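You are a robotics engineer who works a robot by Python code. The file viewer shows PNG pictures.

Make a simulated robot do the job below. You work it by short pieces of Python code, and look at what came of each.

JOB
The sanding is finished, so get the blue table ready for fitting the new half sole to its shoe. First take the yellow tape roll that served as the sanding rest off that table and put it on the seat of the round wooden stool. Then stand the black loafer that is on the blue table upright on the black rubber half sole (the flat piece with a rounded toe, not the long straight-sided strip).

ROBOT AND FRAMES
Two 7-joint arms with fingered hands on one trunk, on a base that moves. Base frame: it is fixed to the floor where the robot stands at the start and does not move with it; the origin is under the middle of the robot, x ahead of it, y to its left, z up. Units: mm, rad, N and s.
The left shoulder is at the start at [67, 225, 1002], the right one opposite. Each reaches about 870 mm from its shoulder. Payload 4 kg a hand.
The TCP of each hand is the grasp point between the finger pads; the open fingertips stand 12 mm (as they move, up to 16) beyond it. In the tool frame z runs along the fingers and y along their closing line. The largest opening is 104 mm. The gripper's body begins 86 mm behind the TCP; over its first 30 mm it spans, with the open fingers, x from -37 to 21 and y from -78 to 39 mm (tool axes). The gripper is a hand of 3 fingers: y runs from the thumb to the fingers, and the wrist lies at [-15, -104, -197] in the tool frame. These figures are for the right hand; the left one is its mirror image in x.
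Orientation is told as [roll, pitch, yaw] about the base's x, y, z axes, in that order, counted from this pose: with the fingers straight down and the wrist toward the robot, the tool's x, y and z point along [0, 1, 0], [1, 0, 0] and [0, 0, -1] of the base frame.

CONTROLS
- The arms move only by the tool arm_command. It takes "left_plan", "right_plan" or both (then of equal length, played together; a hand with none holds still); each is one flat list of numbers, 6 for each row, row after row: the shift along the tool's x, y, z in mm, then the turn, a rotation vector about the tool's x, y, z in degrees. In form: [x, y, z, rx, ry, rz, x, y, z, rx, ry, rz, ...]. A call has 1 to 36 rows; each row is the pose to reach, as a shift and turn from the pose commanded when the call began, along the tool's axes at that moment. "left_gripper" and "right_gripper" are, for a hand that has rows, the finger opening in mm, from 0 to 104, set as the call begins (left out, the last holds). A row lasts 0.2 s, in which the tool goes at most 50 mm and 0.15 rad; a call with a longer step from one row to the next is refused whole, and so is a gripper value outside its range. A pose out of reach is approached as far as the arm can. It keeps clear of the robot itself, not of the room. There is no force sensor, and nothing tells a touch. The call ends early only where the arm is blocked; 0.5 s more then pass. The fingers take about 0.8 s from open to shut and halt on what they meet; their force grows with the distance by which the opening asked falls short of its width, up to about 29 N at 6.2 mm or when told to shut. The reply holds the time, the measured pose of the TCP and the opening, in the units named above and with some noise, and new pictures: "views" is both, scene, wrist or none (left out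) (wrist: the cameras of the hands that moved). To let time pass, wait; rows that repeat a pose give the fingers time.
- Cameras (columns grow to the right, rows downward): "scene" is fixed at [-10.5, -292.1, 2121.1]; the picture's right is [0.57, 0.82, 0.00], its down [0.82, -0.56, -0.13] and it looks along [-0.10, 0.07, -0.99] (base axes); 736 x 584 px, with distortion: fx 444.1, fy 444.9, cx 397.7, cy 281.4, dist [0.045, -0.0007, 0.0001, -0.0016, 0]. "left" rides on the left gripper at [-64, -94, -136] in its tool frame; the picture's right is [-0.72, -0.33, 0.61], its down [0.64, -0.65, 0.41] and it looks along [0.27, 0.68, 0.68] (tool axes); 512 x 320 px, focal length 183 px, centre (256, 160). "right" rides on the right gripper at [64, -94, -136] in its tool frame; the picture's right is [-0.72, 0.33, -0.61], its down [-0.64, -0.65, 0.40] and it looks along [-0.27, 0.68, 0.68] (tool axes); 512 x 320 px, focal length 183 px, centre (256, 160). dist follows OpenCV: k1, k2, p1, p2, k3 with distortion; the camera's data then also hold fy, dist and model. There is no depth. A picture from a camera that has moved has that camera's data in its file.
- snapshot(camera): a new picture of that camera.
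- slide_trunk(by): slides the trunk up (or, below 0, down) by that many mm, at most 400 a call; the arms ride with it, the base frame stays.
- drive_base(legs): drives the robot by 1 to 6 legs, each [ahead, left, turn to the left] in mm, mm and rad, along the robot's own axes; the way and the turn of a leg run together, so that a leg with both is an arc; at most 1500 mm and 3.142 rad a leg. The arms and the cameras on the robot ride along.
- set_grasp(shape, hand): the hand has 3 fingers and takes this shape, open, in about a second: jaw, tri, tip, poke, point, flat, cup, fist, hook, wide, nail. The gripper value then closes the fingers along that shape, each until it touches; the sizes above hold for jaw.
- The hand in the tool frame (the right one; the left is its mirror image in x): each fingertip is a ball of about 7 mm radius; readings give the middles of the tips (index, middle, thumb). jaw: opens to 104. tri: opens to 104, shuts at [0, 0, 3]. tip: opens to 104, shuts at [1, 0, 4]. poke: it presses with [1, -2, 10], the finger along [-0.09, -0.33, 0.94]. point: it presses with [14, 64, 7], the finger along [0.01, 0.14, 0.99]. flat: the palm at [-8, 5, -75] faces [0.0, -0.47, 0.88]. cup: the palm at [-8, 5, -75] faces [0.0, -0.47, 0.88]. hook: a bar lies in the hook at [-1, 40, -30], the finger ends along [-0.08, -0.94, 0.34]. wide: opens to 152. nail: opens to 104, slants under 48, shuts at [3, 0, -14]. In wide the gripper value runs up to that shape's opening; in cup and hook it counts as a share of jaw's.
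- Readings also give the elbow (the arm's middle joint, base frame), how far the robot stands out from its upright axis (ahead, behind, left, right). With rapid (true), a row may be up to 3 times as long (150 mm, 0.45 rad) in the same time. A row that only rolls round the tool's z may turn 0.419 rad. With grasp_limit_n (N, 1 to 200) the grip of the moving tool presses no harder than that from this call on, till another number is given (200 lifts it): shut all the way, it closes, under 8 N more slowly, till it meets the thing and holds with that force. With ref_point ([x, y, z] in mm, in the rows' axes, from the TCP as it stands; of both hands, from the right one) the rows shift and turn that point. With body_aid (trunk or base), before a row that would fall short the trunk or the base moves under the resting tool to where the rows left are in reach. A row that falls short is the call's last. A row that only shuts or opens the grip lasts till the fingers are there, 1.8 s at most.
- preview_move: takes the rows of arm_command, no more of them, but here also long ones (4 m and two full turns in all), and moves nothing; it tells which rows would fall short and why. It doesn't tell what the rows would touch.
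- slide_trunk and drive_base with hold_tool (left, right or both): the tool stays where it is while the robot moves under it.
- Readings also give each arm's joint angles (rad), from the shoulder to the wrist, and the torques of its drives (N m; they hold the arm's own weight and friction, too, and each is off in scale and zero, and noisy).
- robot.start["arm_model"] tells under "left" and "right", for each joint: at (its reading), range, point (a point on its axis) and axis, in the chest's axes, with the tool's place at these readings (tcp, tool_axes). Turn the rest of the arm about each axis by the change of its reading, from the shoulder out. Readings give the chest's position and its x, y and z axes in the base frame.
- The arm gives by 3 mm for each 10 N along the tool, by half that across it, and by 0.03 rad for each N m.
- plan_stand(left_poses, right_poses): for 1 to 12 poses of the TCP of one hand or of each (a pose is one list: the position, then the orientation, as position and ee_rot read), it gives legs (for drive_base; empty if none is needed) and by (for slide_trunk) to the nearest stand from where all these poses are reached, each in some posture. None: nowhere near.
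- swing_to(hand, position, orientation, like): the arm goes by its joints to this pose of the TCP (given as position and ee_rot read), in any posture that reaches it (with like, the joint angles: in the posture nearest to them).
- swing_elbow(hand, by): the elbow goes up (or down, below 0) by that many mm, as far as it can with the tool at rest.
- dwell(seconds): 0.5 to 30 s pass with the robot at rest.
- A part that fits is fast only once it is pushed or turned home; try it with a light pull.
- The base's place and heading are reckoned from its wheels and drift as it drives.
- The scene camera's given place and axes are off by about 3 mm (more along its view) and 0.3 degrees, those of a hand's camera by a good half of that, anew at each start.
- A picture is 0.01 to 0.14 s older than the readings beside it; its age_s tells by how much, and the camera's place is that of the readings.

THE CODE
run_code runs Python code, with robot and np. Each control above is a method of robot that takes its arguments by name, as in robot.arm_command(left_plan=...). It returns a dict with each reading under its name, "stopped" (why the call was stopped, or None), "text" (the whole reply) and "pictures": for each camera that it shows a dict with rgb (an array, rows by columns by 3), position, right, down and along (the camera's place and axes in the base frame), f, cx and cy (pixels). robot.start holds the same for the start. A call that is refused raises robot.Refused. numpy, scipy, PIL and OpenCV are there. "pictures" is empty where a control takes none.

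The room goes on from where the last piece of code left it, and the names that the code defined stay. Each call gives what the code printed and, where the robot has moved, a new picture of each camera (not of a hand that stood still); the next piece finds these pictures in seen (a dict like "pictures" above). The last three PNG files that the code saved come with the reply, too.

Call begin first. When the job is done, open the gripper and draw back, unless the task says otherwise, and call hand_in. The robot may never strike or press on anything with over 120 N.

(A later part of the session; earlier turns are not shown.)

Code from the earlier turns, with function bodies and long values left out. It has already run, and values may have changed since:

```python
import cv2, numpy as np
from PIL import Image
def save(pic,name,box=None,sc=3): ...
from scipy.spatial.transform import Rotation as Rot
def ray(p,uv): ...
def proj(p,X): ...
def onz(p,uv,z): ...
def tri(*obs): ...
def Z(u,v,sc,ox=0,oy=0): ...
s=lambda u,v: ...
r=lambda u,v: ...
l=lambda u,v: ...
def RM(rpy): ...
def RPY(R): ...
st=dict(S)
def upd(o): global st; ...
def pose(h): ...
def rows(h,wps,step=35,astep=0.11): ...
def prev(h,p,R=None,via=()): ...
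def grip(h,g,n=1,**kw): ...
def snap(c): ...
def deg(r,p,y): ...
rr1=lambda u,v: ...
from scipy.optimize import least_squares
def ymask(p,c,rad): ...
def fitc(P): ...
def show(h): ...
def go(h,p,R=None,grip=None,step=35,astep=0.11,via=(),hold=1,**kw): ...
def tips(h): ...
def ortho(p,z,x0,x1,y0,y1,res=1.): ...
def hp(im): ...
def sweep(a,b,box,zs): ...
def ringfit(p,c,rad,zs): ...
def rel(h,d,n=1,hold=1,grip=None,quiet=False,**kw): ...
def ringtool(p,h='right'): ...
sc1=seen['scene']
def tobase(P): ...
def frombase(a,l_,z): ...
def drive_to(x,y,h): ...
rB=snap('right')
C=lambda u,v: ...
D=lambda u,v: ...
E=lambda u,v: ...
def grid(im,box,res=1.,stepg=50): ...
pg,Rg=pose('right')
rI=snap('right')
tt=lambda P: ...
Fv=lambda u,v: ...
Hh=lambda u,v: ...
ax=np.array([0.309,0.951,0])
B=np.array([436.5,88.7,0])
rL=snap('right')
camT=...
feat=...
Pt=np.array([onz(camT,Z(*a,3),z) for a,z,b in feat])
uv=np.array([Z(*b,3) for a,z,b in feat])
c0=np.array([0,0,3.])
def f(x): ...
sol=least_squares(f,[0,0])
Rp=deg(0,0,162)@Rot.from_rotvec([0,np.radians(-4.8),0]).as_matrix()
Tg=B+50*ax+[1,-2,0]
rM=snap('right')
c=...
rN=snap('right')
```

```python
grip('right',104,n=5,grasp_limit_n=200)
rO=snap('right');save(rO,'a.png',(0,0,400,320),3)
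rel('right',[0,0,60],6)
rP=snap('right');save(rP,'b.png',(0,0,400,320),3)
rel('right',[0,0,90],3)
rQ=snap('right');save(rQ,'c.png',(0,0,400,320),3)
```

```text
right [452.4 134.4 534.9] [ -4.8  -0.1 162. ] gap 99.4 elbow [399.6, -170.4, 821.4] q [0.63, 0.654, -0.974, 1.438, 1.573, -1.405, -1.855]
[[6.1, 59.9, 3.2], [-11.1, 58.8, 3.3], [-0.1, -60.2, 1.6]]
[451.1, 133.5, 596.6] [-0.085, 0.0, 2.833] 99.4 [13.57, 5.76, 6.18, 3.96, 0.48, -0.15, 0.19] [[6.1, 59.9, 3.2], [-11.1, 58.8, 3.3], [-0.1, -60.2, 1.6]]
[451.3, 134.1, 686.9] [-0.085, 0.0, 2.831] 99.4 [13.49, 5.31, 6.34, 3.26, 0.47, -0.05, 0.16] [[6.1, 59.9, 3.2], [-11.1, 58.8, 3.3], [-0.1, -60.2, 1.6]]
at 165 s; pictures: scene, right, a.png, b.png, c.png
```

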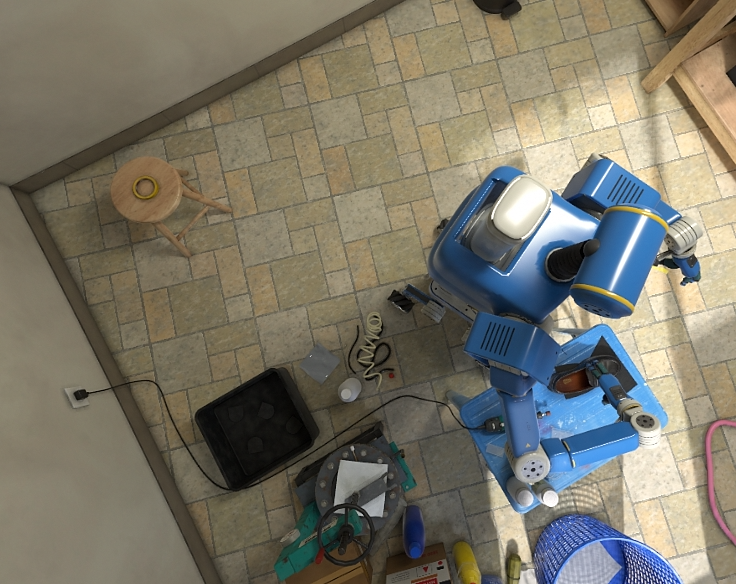

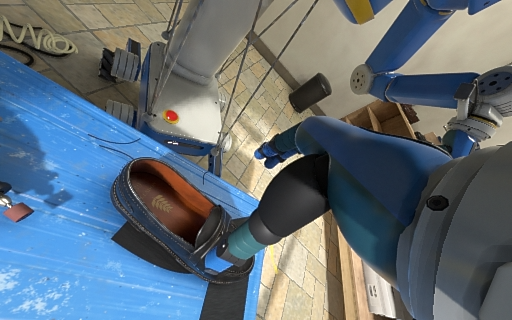

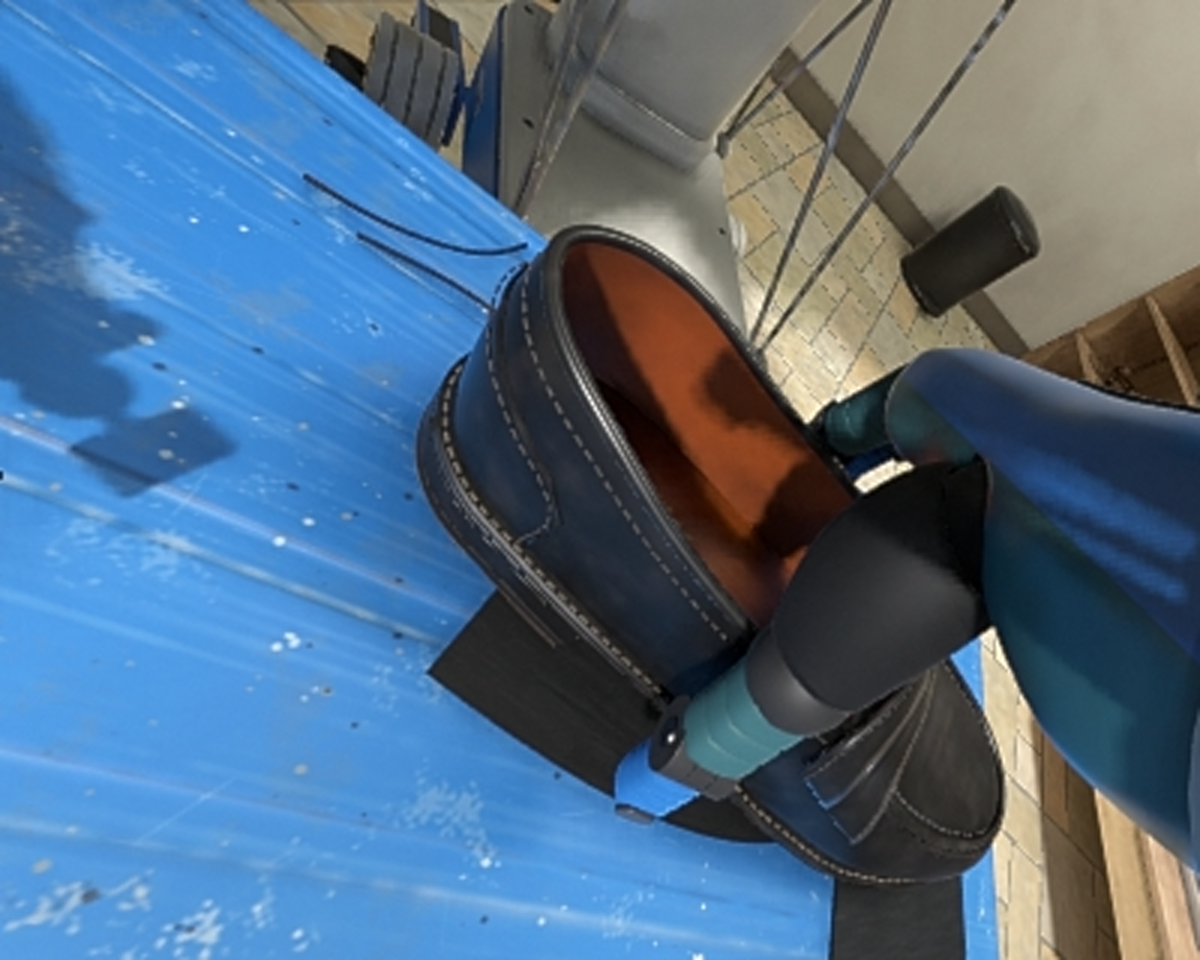

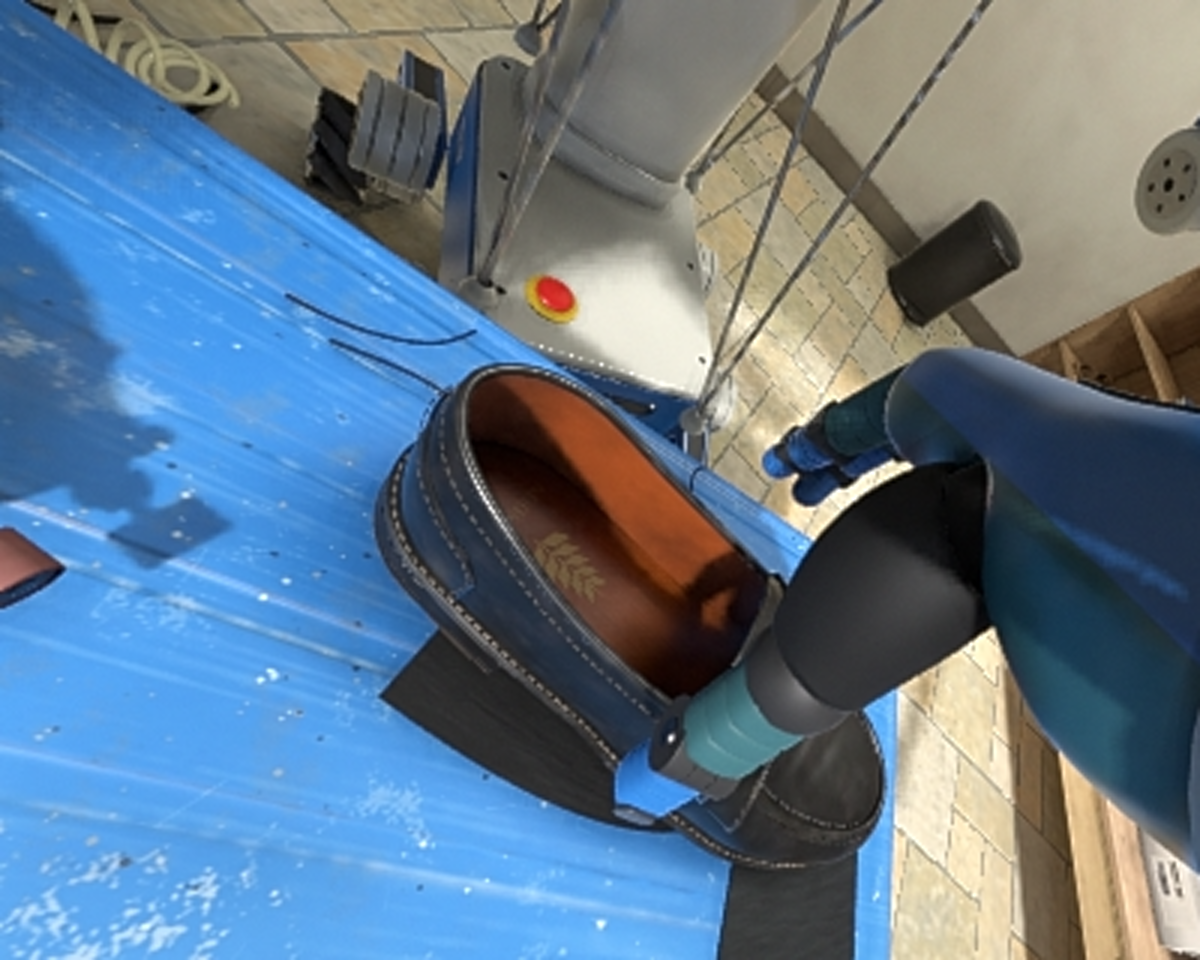

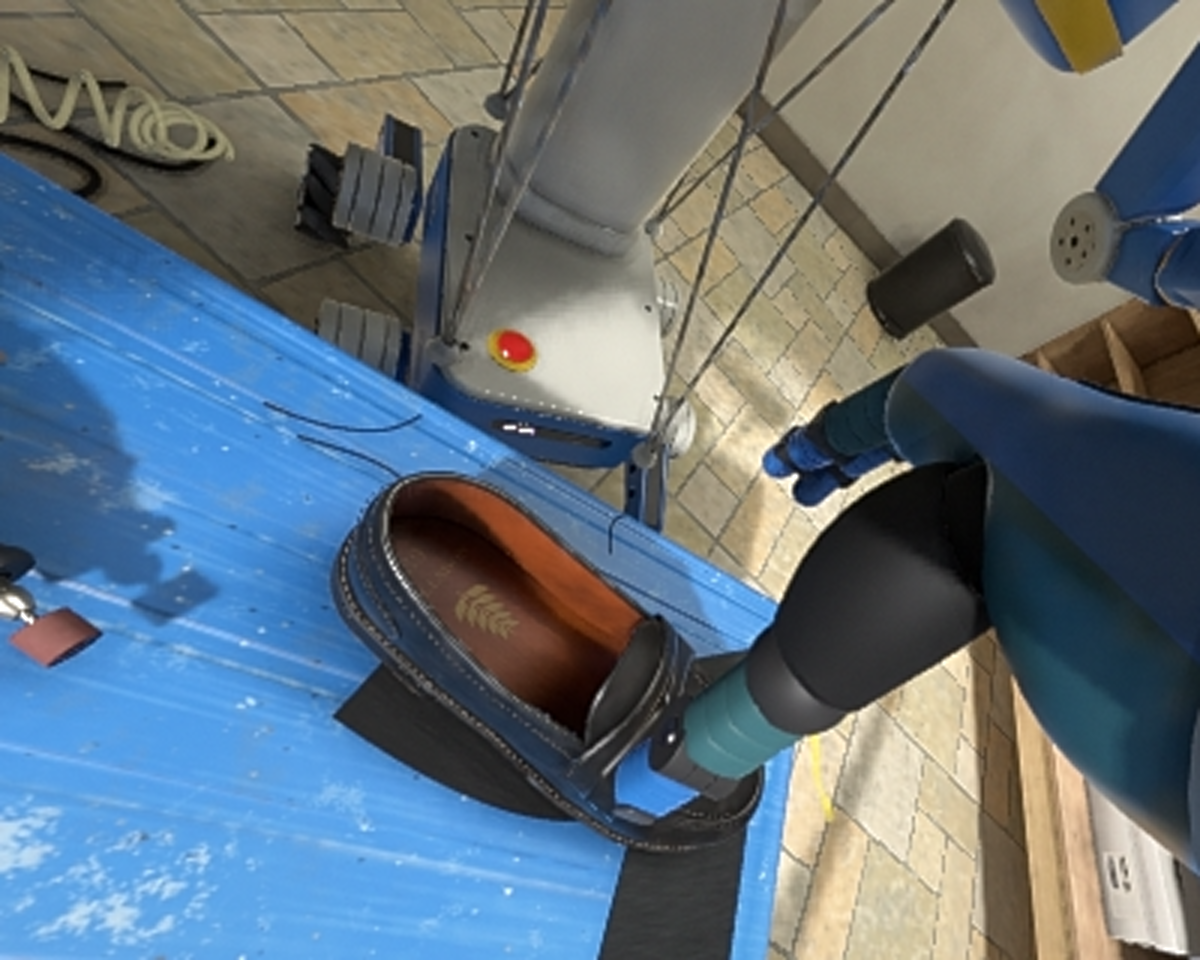

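```python
o=go('right',[480,120,760],deg(0,0,90))
o=go('right',[490,60,790],deg(0,0,20))
rR=snap('right');save(rR,'a.png',(0,100,300,320),4)
o=upd(robot.drive_base(legs=[[-250,0,0]]));print(st['robot x, y, heading'])
rS=snap('right');save(rS,'b.png',(80,40,300,220),5)
scE=snap('scene')
Image.fromarray(np.hstack([cv2.resize(p['rgb'][300:540,440:700],None,fx=3,fy=3,interpolation=cv2.INTER_CUBIC) for p in (sc1,scE)])).save('c.png')
```

```text
right [479.8 120.1 758.7] [-0.1 -0.1 89.7] gap 99.4 elbow [392.7, -287.7, 914.7] q [0.586, 1.107, -0.63, 2.159, 1.414, -1.103, -0.251]
right [489.9  61.  789.7] [ 0.1  0.1 20. ] gap 99.4 elbow [379.3, -301.2, 907.4] q [0.506, 1.124, -0.536, 2.496, 0.726, -1.604, 1.159]
[-229.1, 6.6, 0.346]
at 174 s; pictures: scene, right, left, a.png, b.png, c.png
```

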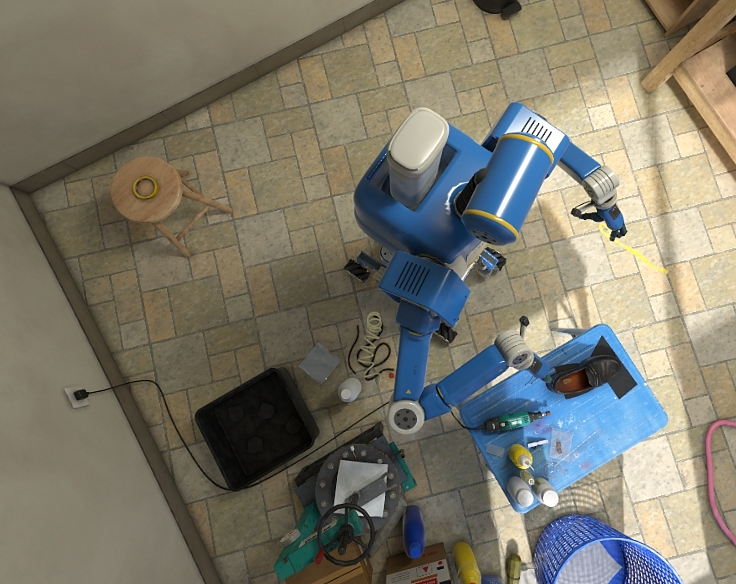

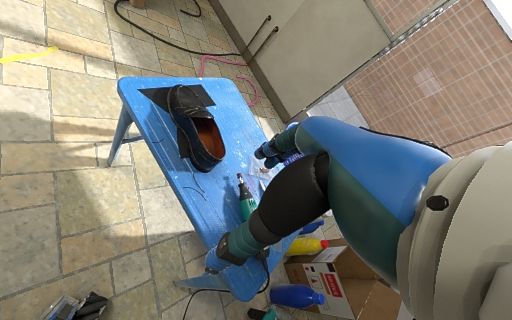

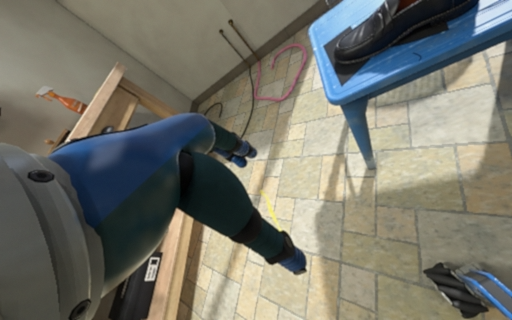

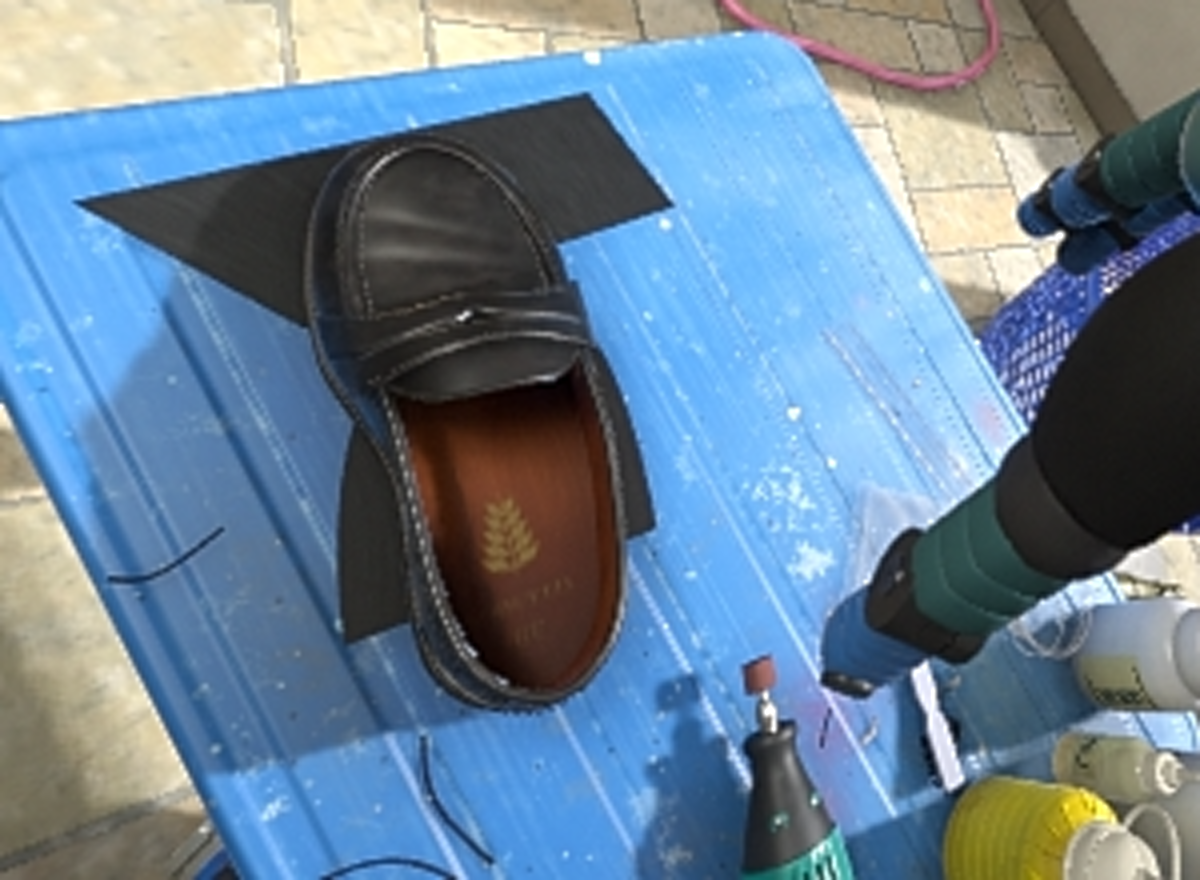

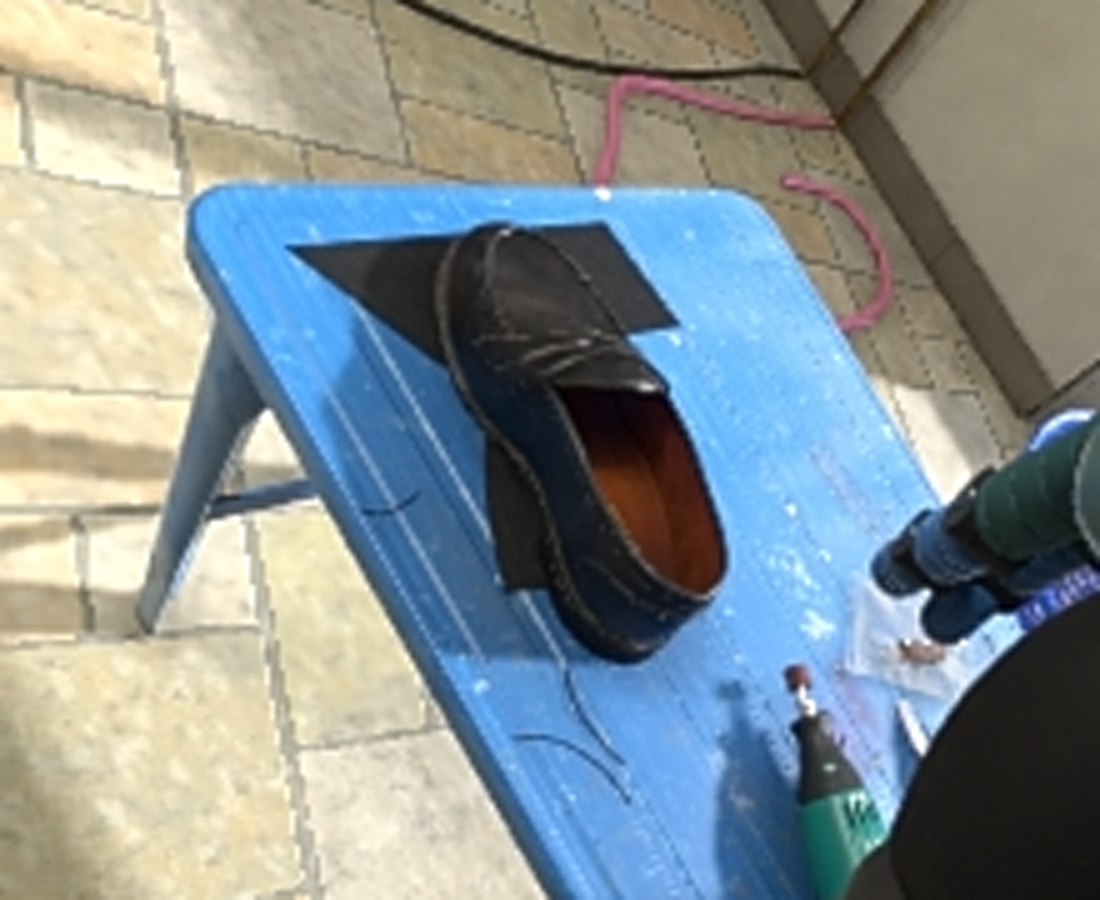

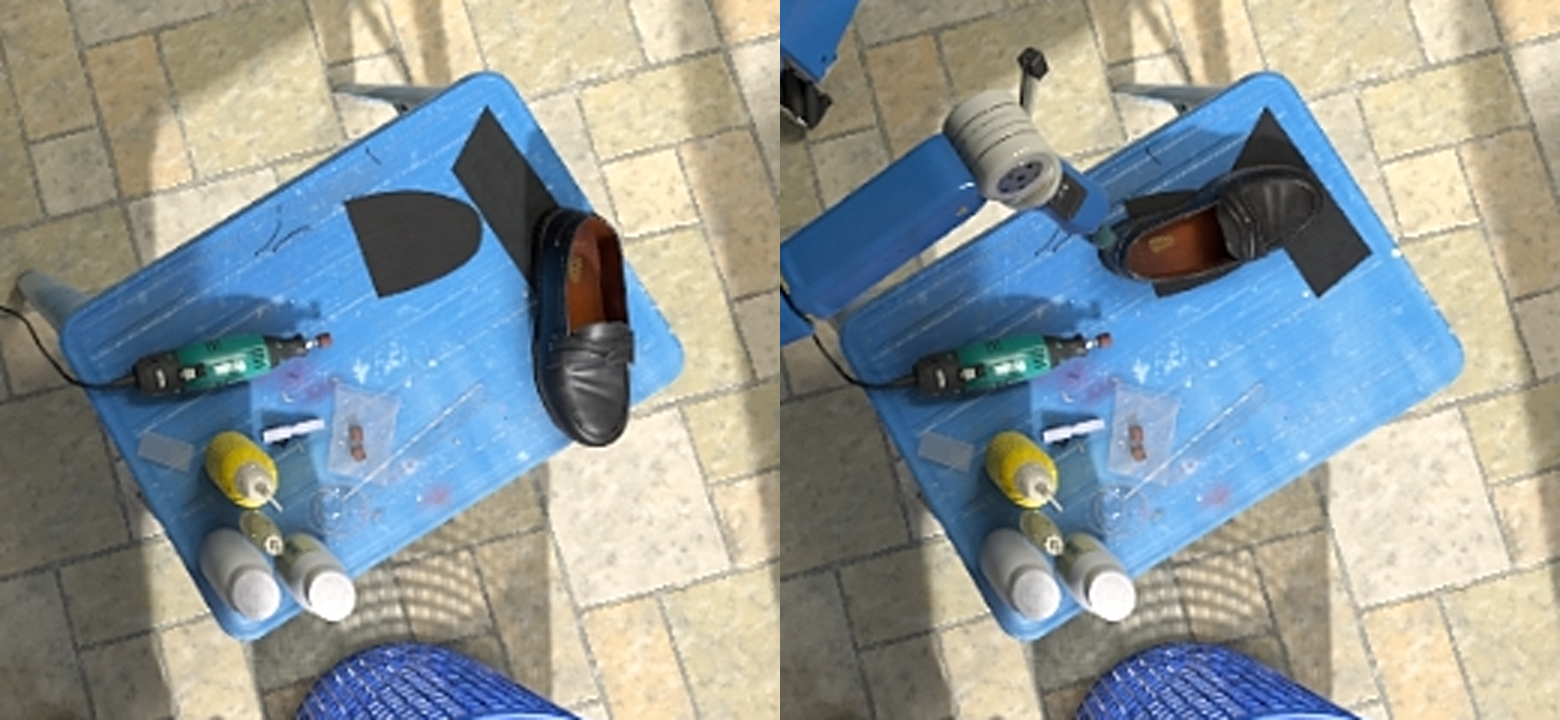

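```python
show('left');show('right')
o=upd(robot.slide_trunk(by=-90))
Rv=deg(0,-72,-33)
pv=np.array([300,265,615.])
camo=np.array([-64,-94,-136.]);print('cam',pv+Rv@camo,'wrist',pv+Rv@np.array([15,-104,-197.]),'thumb',pv+Rv@np.array([0,-68,10.]))
prev('left',pv,Rv,via=[([200,330,670],deg(0,-35,-10))])
```

```text
left [ 52.4 418.2 746.6] [ 0.   0.1 19.8] gap 103.4 elbow [-318.7, 429.7, 772.8] q [-0.131, 0.672, 0.117, 2.506, 0.578, -1.632, 0.438]
right [252.1 -25.5 790.1] [ 0.1  0.  19.8] gap 99.4 elbow [140.8, -384.1, 908.1] q [0.506, 1.124, -0.536, 2.496, 0.726, -1.604, 1.159]
cam [132.3 297.6 567.6] wrist [124.1 397.1 577. ] thumb [290.4 271.3 547.2]
every row is in reach
left fingertips at the last pose, as now bent (base frame): [[313.0, 248.0, 670.0], [324.0, 262.0, 671.0], [286.0, 273.0, 559.0]]
at 176 s; pictures: scene, right, left
```

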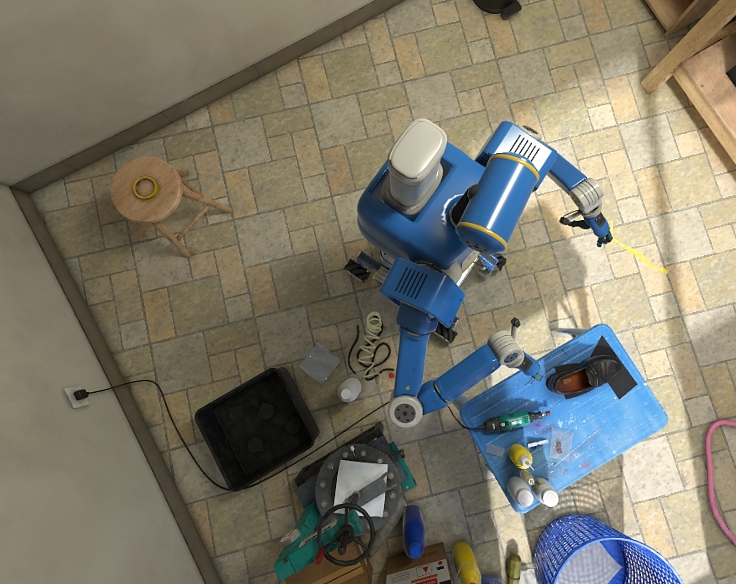

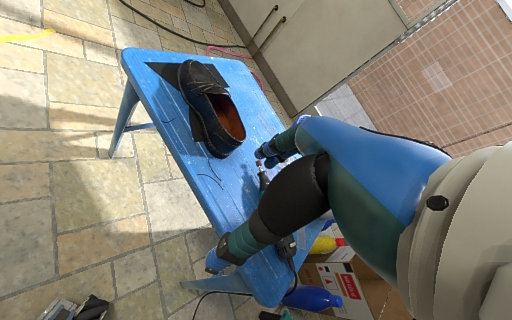

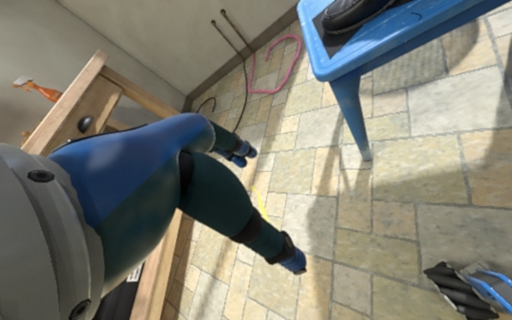

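```python
o=go('left',pv,Rv,via=[([200,330,670],deg(0,-35,-10))],step=25,astep=0.09)
def level(p,target,f=1500,W=1400,H=600):
    a=np.array(target,float)-p['position'];a/=np.linalg.norm(a);rt=np.cross(a,[0,0,1.]);rt/=np.linalg.norm(rt);dn=np.cross(a,rt)
    u,v=np.meshgrid(np.arange(W)-W/2,np.arange(H)-H/2)
    X=p['position']+a+u[...,None]/f*rt+v[...,None]/f*dn
    uv=proj(p,X.reshape(-1,3)).reshape(H,W,2).astype(np.float32)
    return cv2.remap(p['rgb'],uv[...,0],uv[...,1],cv2.INTER_CUBIC)
ps=[snap('left') for i in range(4)]
im=np.mean([level(p,[455,160,520]) for p in ps],0)
Image.fromarray((255*(im/255)**0.6).astype(np.uint8)).save('a.png')
```

```text
left [298.7 265.3 616. ] [  0.4 -71.7 -33.4] gap 103.4 elbow [-141.2, 489.9, 741.2] q [0.567, 0.82, -1.164, 1.449, 0.785, 0.826, 0.171]
at 181 s; pictures: scene, left, a.png
```

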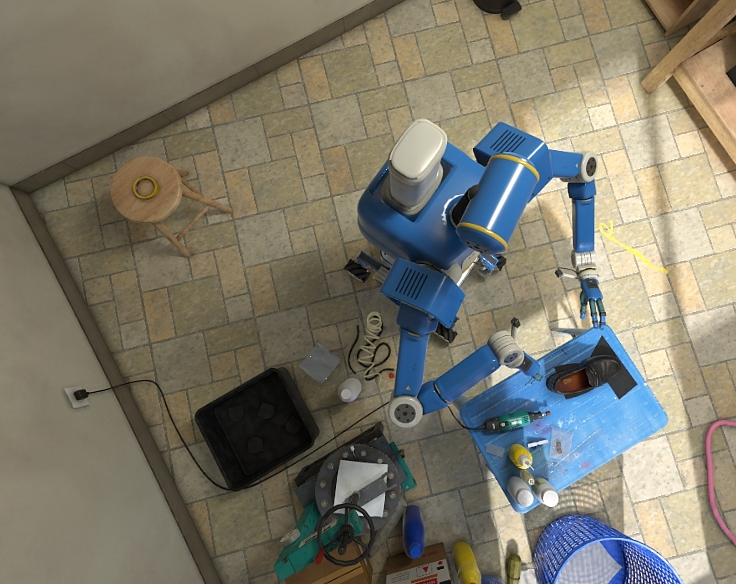

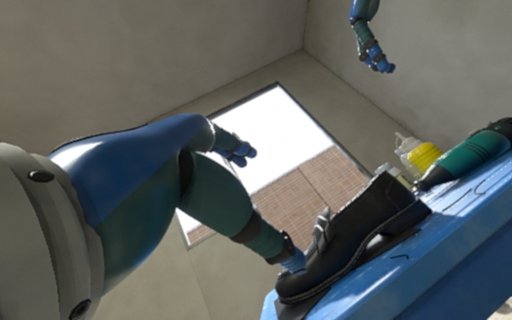

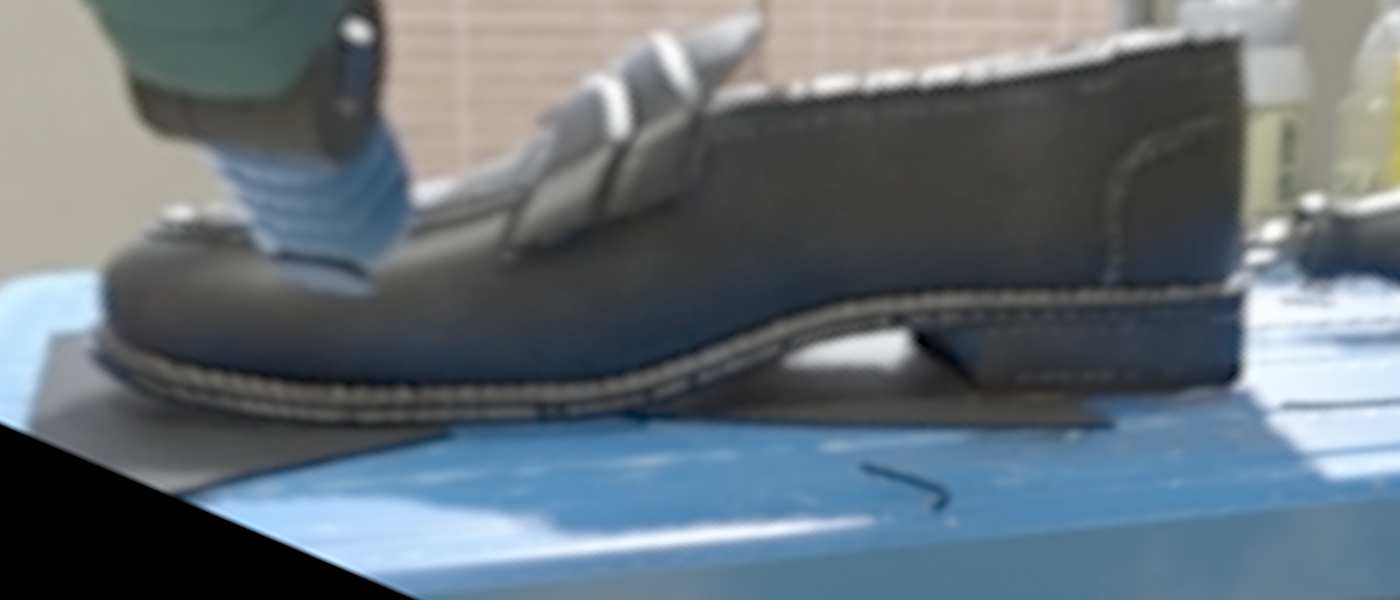

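```python
box=(340,620,-10,340);res=.35
imo=ortho(rR,508,*box,res);imo=(255*(imo/255.)**0.6).astype(np.uint8)
# half sole outline as seen before the loafer covered it
g=ortho(rB,503,*box,res);m=(g.max(2)<95).astype(np.uint8)
cs,_=cv2.findContours(m,cv2.RETR_EXTERNAL,cv2.CHAIN_APPROX_NONE)
imo=grid(imo,box,res);cv2.drawContours(imo,[c for c in cs if len(c)>300],-1,(0,255,0),1)
Image.fromarray(imo).save('a.png')
rt=np.array([0.951,-0.309,0])
def al(P): return np.array([(P-B)@ax,(P-B)@rt,P[2]])
outl=[(420,133),(375,138),(335,165),(312,210),(303,265),(308,330),(325,385),(355,425),(390,470),(405,540),(412,630),(440,690),(500,712)]
O=np.array([al(onz(rR,Z(u,v,4,0,100),510)) for u,v in outl]);print(O)
for nm,q in dict(strip_a=(305,327),strip_b=(672,205),strip_c=(75,202),soleN=(344,644),soleF=(657,527)).items(): print(nm,al(onz(rR,Z(*q,4,0,100),503)))
p=ps[0];a=np.array([455,160,520.])-p['position'];a/=np.linalg.norm(a);r_=np.cross(a,[0,0,1.]);r_/=np.linalg.norm(r_);d_=np.cross(a,r_)
def sray(u,v): return a+(u-700)/1500*r_+(v-300)/1500*d_
for u,v in [(100,365),(150,392),(200,408),(250,417),(300,422),(400,425),(500,422),(600,418),(650,410),(700,397),(985,388),(1100,388),(1200,387)]:
    d=sray(u,v);ts=np.arange(230,420,.5);Q=np.array([al(p['position']+t*d) for t in ts])
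    lat=np.interp(Q[:,0],O[::-1,0],O[::-1,1]);i=np.argmax(Q[:,1]>lat);print(u,Q[i])
for nm,(u,v) in dict(stripcorner=(452,434),solecorner=(1114,426)).items():
    d=sray(u,v);print(nm,[al(p['position']+d*(z-p['position'][2])/d[2]) for z in (501,503,505)])
```

```text
[[222.7  -3.  510. ]
 [220.2 -20.5 510. ]
 [206.2 -36.6 510. ]
 [183.7 -47.  510. ]
 [157.4 -52.9 510. ]
 [127.2 -54.8 510. ]
 [101.7 -52.6 510. ]
 [ 81.9 -45.7 510. ]
 [ 59.4 -37.5 510. ]
 [ 29.1 -37.  510. ]
 [ -6.4 -40.  510. ]
 [-32.4 -35.1 510. ]
 [-50.1 -18.3 510. ]]
strip_a [131.2 -55.6 503. ]
strip_b [174.7 109.2 503. ]
strip_c [ 197.4 -113.8  503. ]
soleN [ -1.8 -59.8 503. ]
soleF [ -1.9  56.9 503. ]
100 [201.  -38.9 512.6]
150 [189.8 -44.1 507.8]
200 [179.1 -47.9 505. ]
250 [168.8 -50.  503.4]
300 [158.5 -52.6 502.8]
400 [138.5 -53.9 502.1]
500 [118.5 -53.6 502.2]
600 [ 98.3 -51.3 502.2]
650 [ 87.8 -47.6 502.9]
700 [ 77.  -43.8 504.7]
985 [ 13.9 -38.2 504.4]
1100 [-11.6 -39.  504.1]
1200 [-38.8 -29.  502. ]
stripcorner [array([127.8, -58.3, 501. ]), array([127.1, -67.2, 503. ]), array([126.4, -76.1, 505. ])]
solecorner [array([ -6.1, -62.7, 501. ]), array([ -2.8, -71.5, 503. ]), array([  0.5, -80.2, 505. ])]
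at 181 s; pictures: a.png
```

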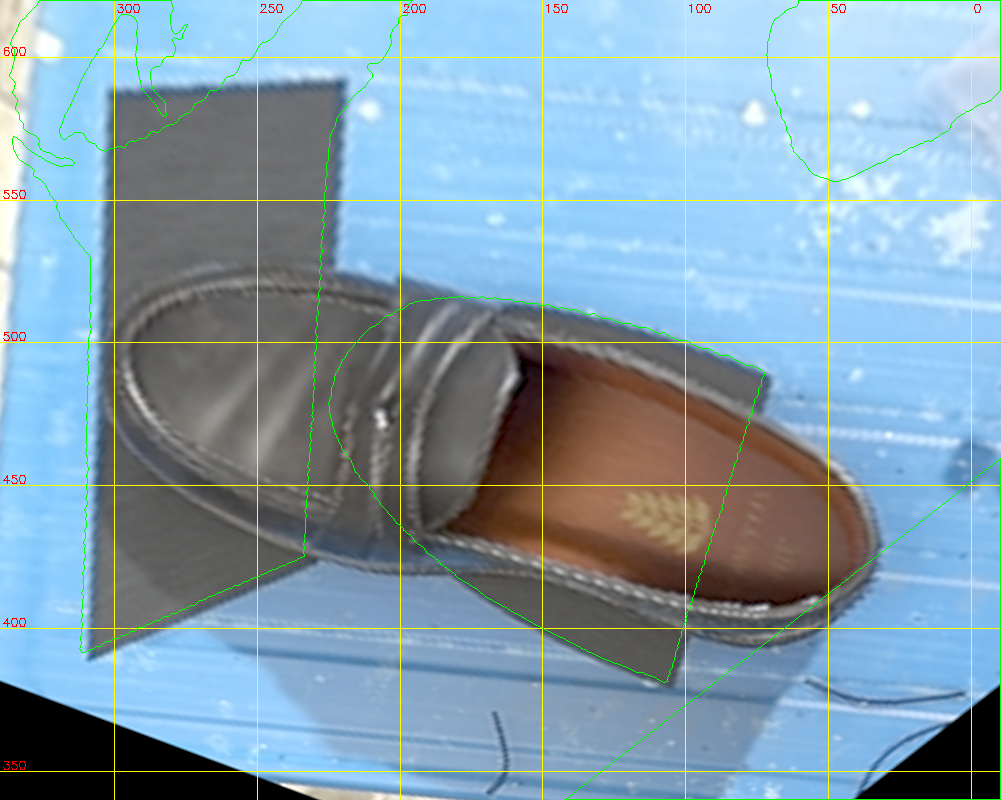

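```python
o=go('left',frombase(405,292,665),deg(0,0,20),via=[([200,330,670],deg(0,-35,-10))],step=25,astep=0.09)
o=upd(robot.slide_trunk(by=90));show('left');show('right')
o=upd(robot.drive_base(legs=[[250,0,0]]));print(st['robot x, y, heading'])
rT=snap('right');save(rT,'a.png',(0,100,300,320),4)
```

```text
left [ 54.3 416.7 661.6] [-0.4  0.1 20. ] gap 103.4 elbow [-340.9, 511.5, 785.4] q [-0.145, 1.101, 0.005, 2.512, 0.721, -1.391, 0.789]
  ERR [ 0.5 -1.4 -3.4]
left [ 54.1 417.5 750.8] [-0.4  0.1 20. ] gap 103.4 elbow [-342.6, 509.1, 872.4] q [-0.145, 1.096, 0.003, 2.512, 0.716, -1.395, 0.787]
right [253.8 -23.9 788.5] [ 0.1  0.1 19.8] gap 99.4 elbow [138.7, -386.6, 907.6] q [0.506, 1.126, -0.536, 2.496, 0.726, -1.604, 1.159]
[13.5, 96.8, 0.348]
at 189 s; pictures: scene, right, left, a.png
```

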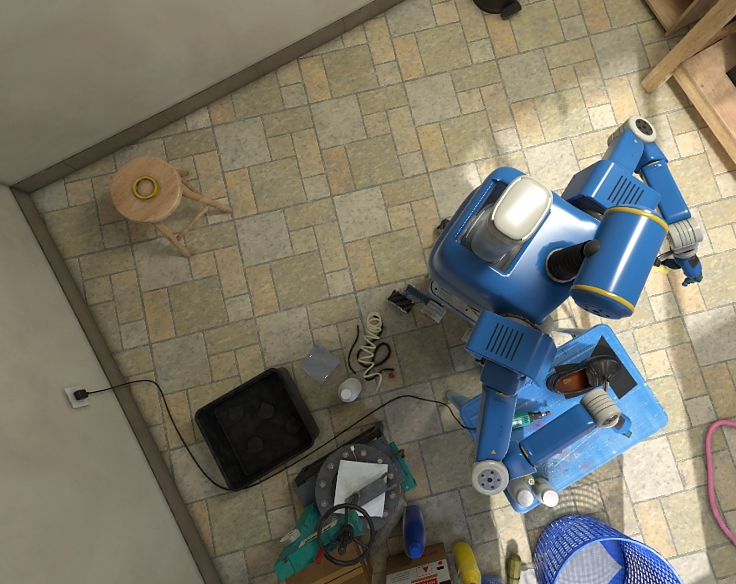

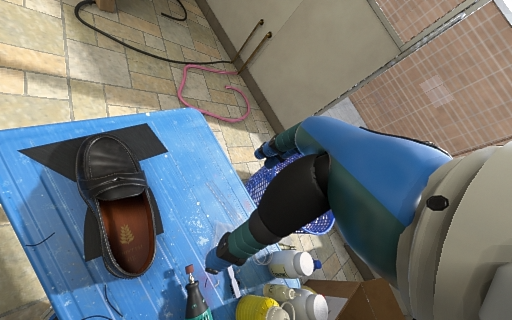

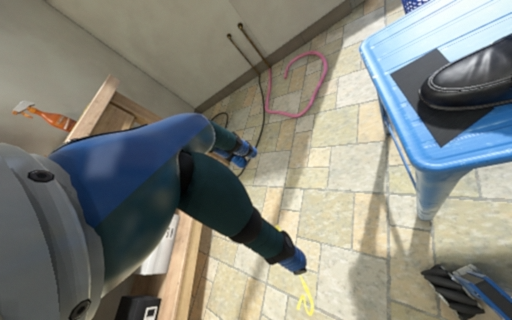

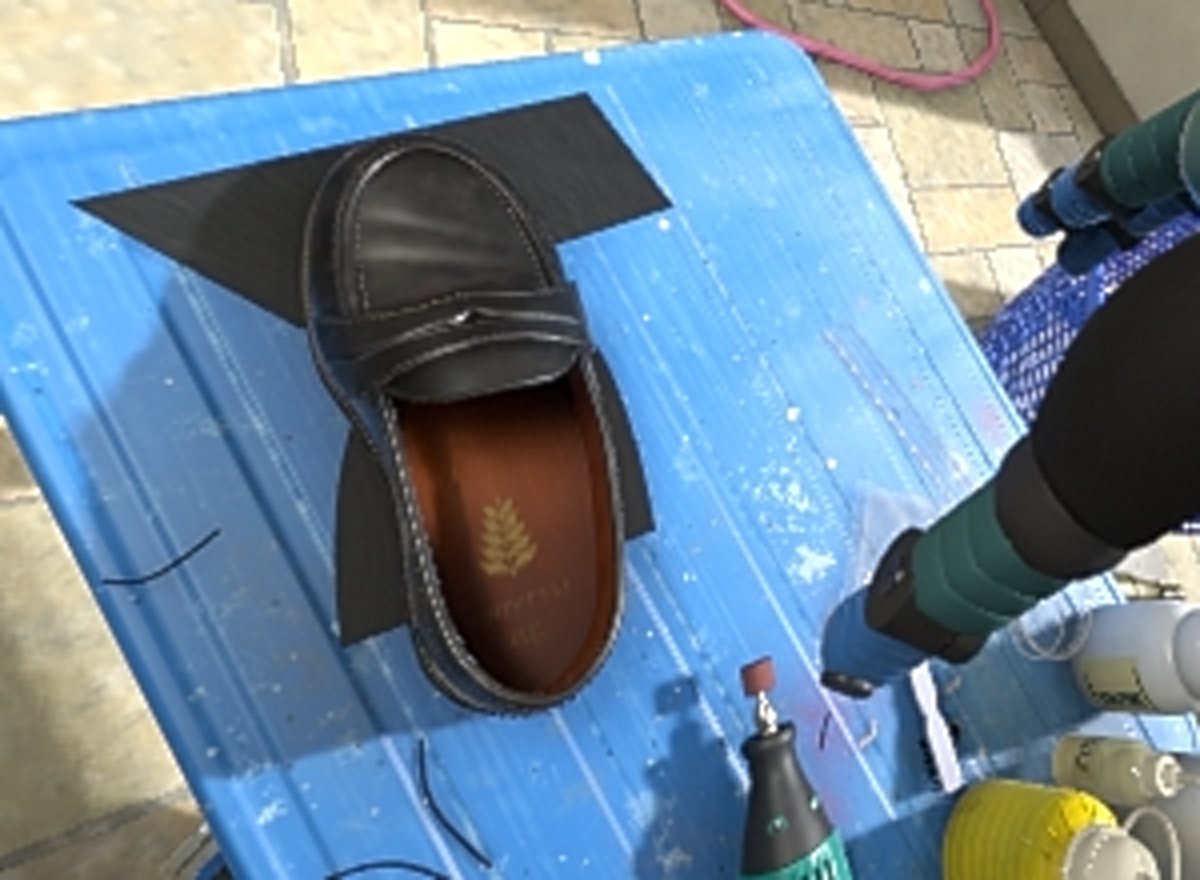

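```python
dd=np.mean([onz(rT,Z(*b,4,0,100),503)-onz(rR,Z(*a_,4,0,100),503) for a_,b in (((344,644),(341,647)),((657,527),(656,529)),((672,205),(671,205)))],0);print(dd)
B2=B+dd
G=B2+62*ax-1*rt
o=go('right',[480,125,760],deg(0,0,90))
o=go('right',G+[0,0,690],deg(0,0,162))
rU=snap('right')
o=go('right',G+[0,0,605],deg(0,0,162),step=20)
rV=snap('right');save(rV,'a.png',(0,0,400,320),3)
box=(340,580,0,320);res=.45;ims=[]
for p in (rT,rU,rV):
    im=grid(ortho(p,568,*box,res),box,res)
    for t in tips('right'): cv2.circle(im,(int((box[3]-t[1])/res),int((box[1]-t[0])/res)),int(7/res),(0,255,0),2)
    ims.append(im)
Image.fromarray(np.vstack(ims)).save('b.png')
```

```text
[1.8 1.6 0. ]
right [478.8 123.4 760.8] [-0.1 -0.2 89.8] gap 99.4 elbow [393.1, -286.4, 919.5] q [0.604, 1.124, -0.646, 2.171, 1.428, -1.089, -0.246]
right [456.3 150.3 689.4] [  0.2  -0.1 162.3] gap 99.4 elbow [442.2, -167.8, 882.2] q [0.831, 0.756, -0.899, 1.686, 1.754, -1.607, -1.517]
right [456.7 148.7 605.9] [  0.1   0.1 162.2] gap 99.4 elbow [429.0, -159.6, 856.5] q [0.757, 0.689, -0.984, 1.538, 1.658, -1.513, -1.663]
at 196 s; pictures: scene, right, a.png, b.png
```

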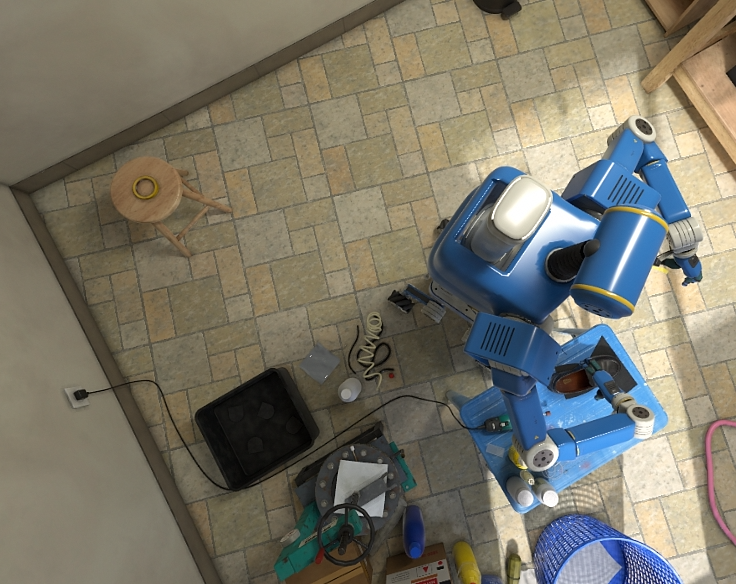

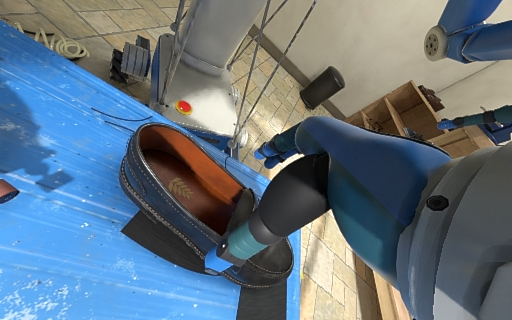

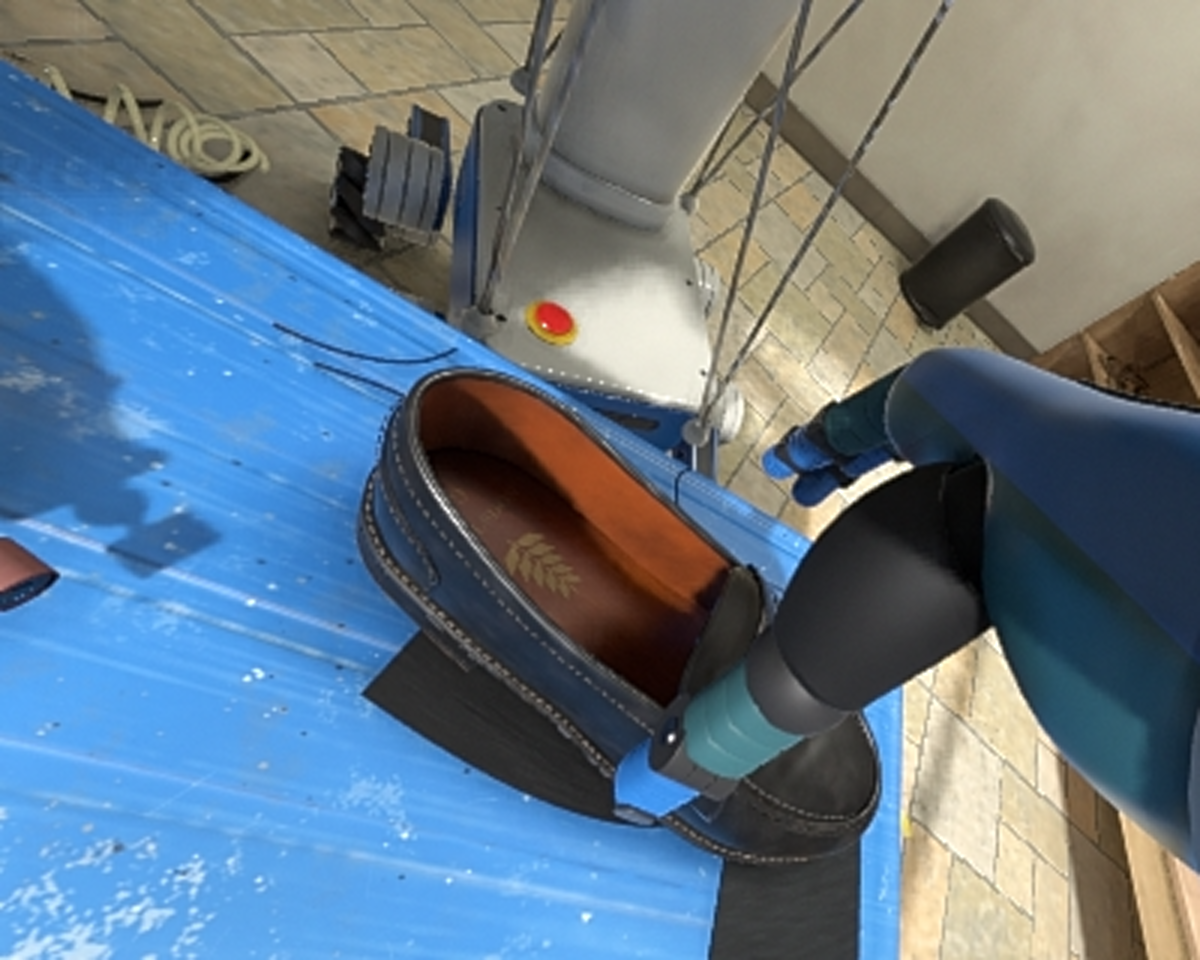

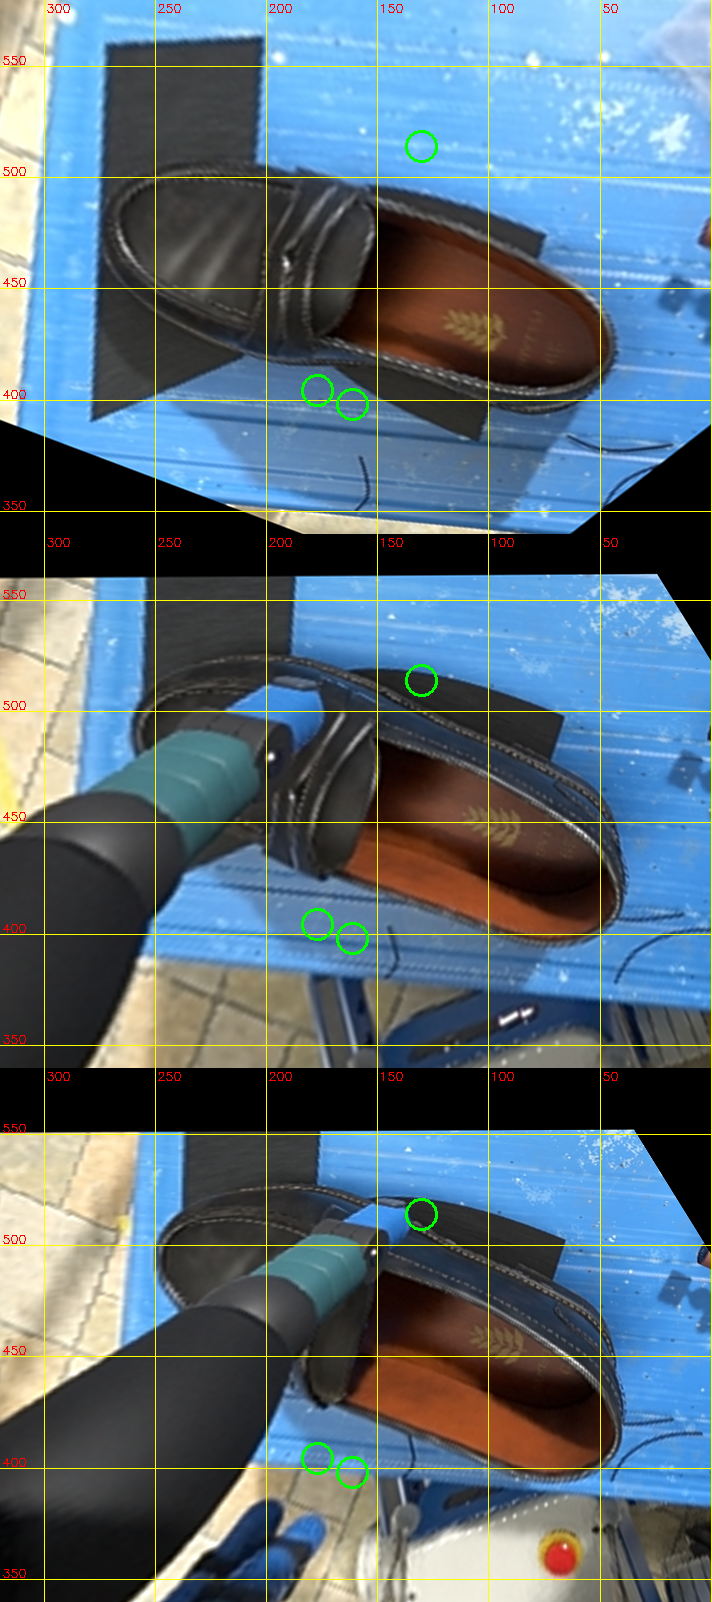

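```python
o=go('right',[452.5,146,575],deg(0,0,162),step=15)
o=go('right',[452.5,146,541],deg(0,0,162),step=10)
print(st['right_fingertips'],st['right_joint torques'])
rW=snap('right');save(rW,'a.png',(0,0,400,320),2.5)
o=grip('right',0,n=5,grasp_limit_n=24)
pg2,Rg2=pose('right');rX=snap('right');save(rX,'b.png',(0,0,400,320),2.5)
rel('right',[0,0,18],4,hold=3)
rY=snap('right');save(rY,'c.png',(0,0,400,320),2.5)
```

```text
right [453.3 147.  575.3] [ -0.2   0.1 161.6] gap 99.4 elbow [418.5, -156.9, 841.5] q [0.719, 0.668, -1.004, 1.492, 1.621, -1.47, -1.709]
right [453.1 144.4 540.4] [ -0.1   0.  162.1] gap 99.4 elbow [409.5, -148.3, 828.0] q [0.7, 0.618, -1.028, 1.393, 1.593, -1.445, -1.784]
[[6.1, 59.9, 3.2], [-11.1, 58.8, 3.3], [-0.1, -60.2, 1.6]] [13.17, 3.95, 5.67, 4.13, 0.31, -0.09, 0.16]
right [452.8 144.1 540.2] [ -0.1   0.1 162.1] gap 71.9 elbow [409.5, -148.3, 828.0] q [0.7, 0.62, -1.028, 1.393, 1.592, -1.443, -1.784]
[[5.9, 39.2, 4.2], [-11.3, 40.4, 3.4], [0.5, -44.9, 3.9]]
[454.3, 145.8, 557.3] [0.002, -0.002, 2.831] 71.8 [15.4, 4.82, 7.04, 4.92, 0.8, -0.27, 0.2] [[5.9, 39.2, 4.2], [-11.3, 40.4, 3.4], [0.5, -44.9, 3.9]]
at 203 s; pictures: scene, right, a.png, b.png, c.png
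```

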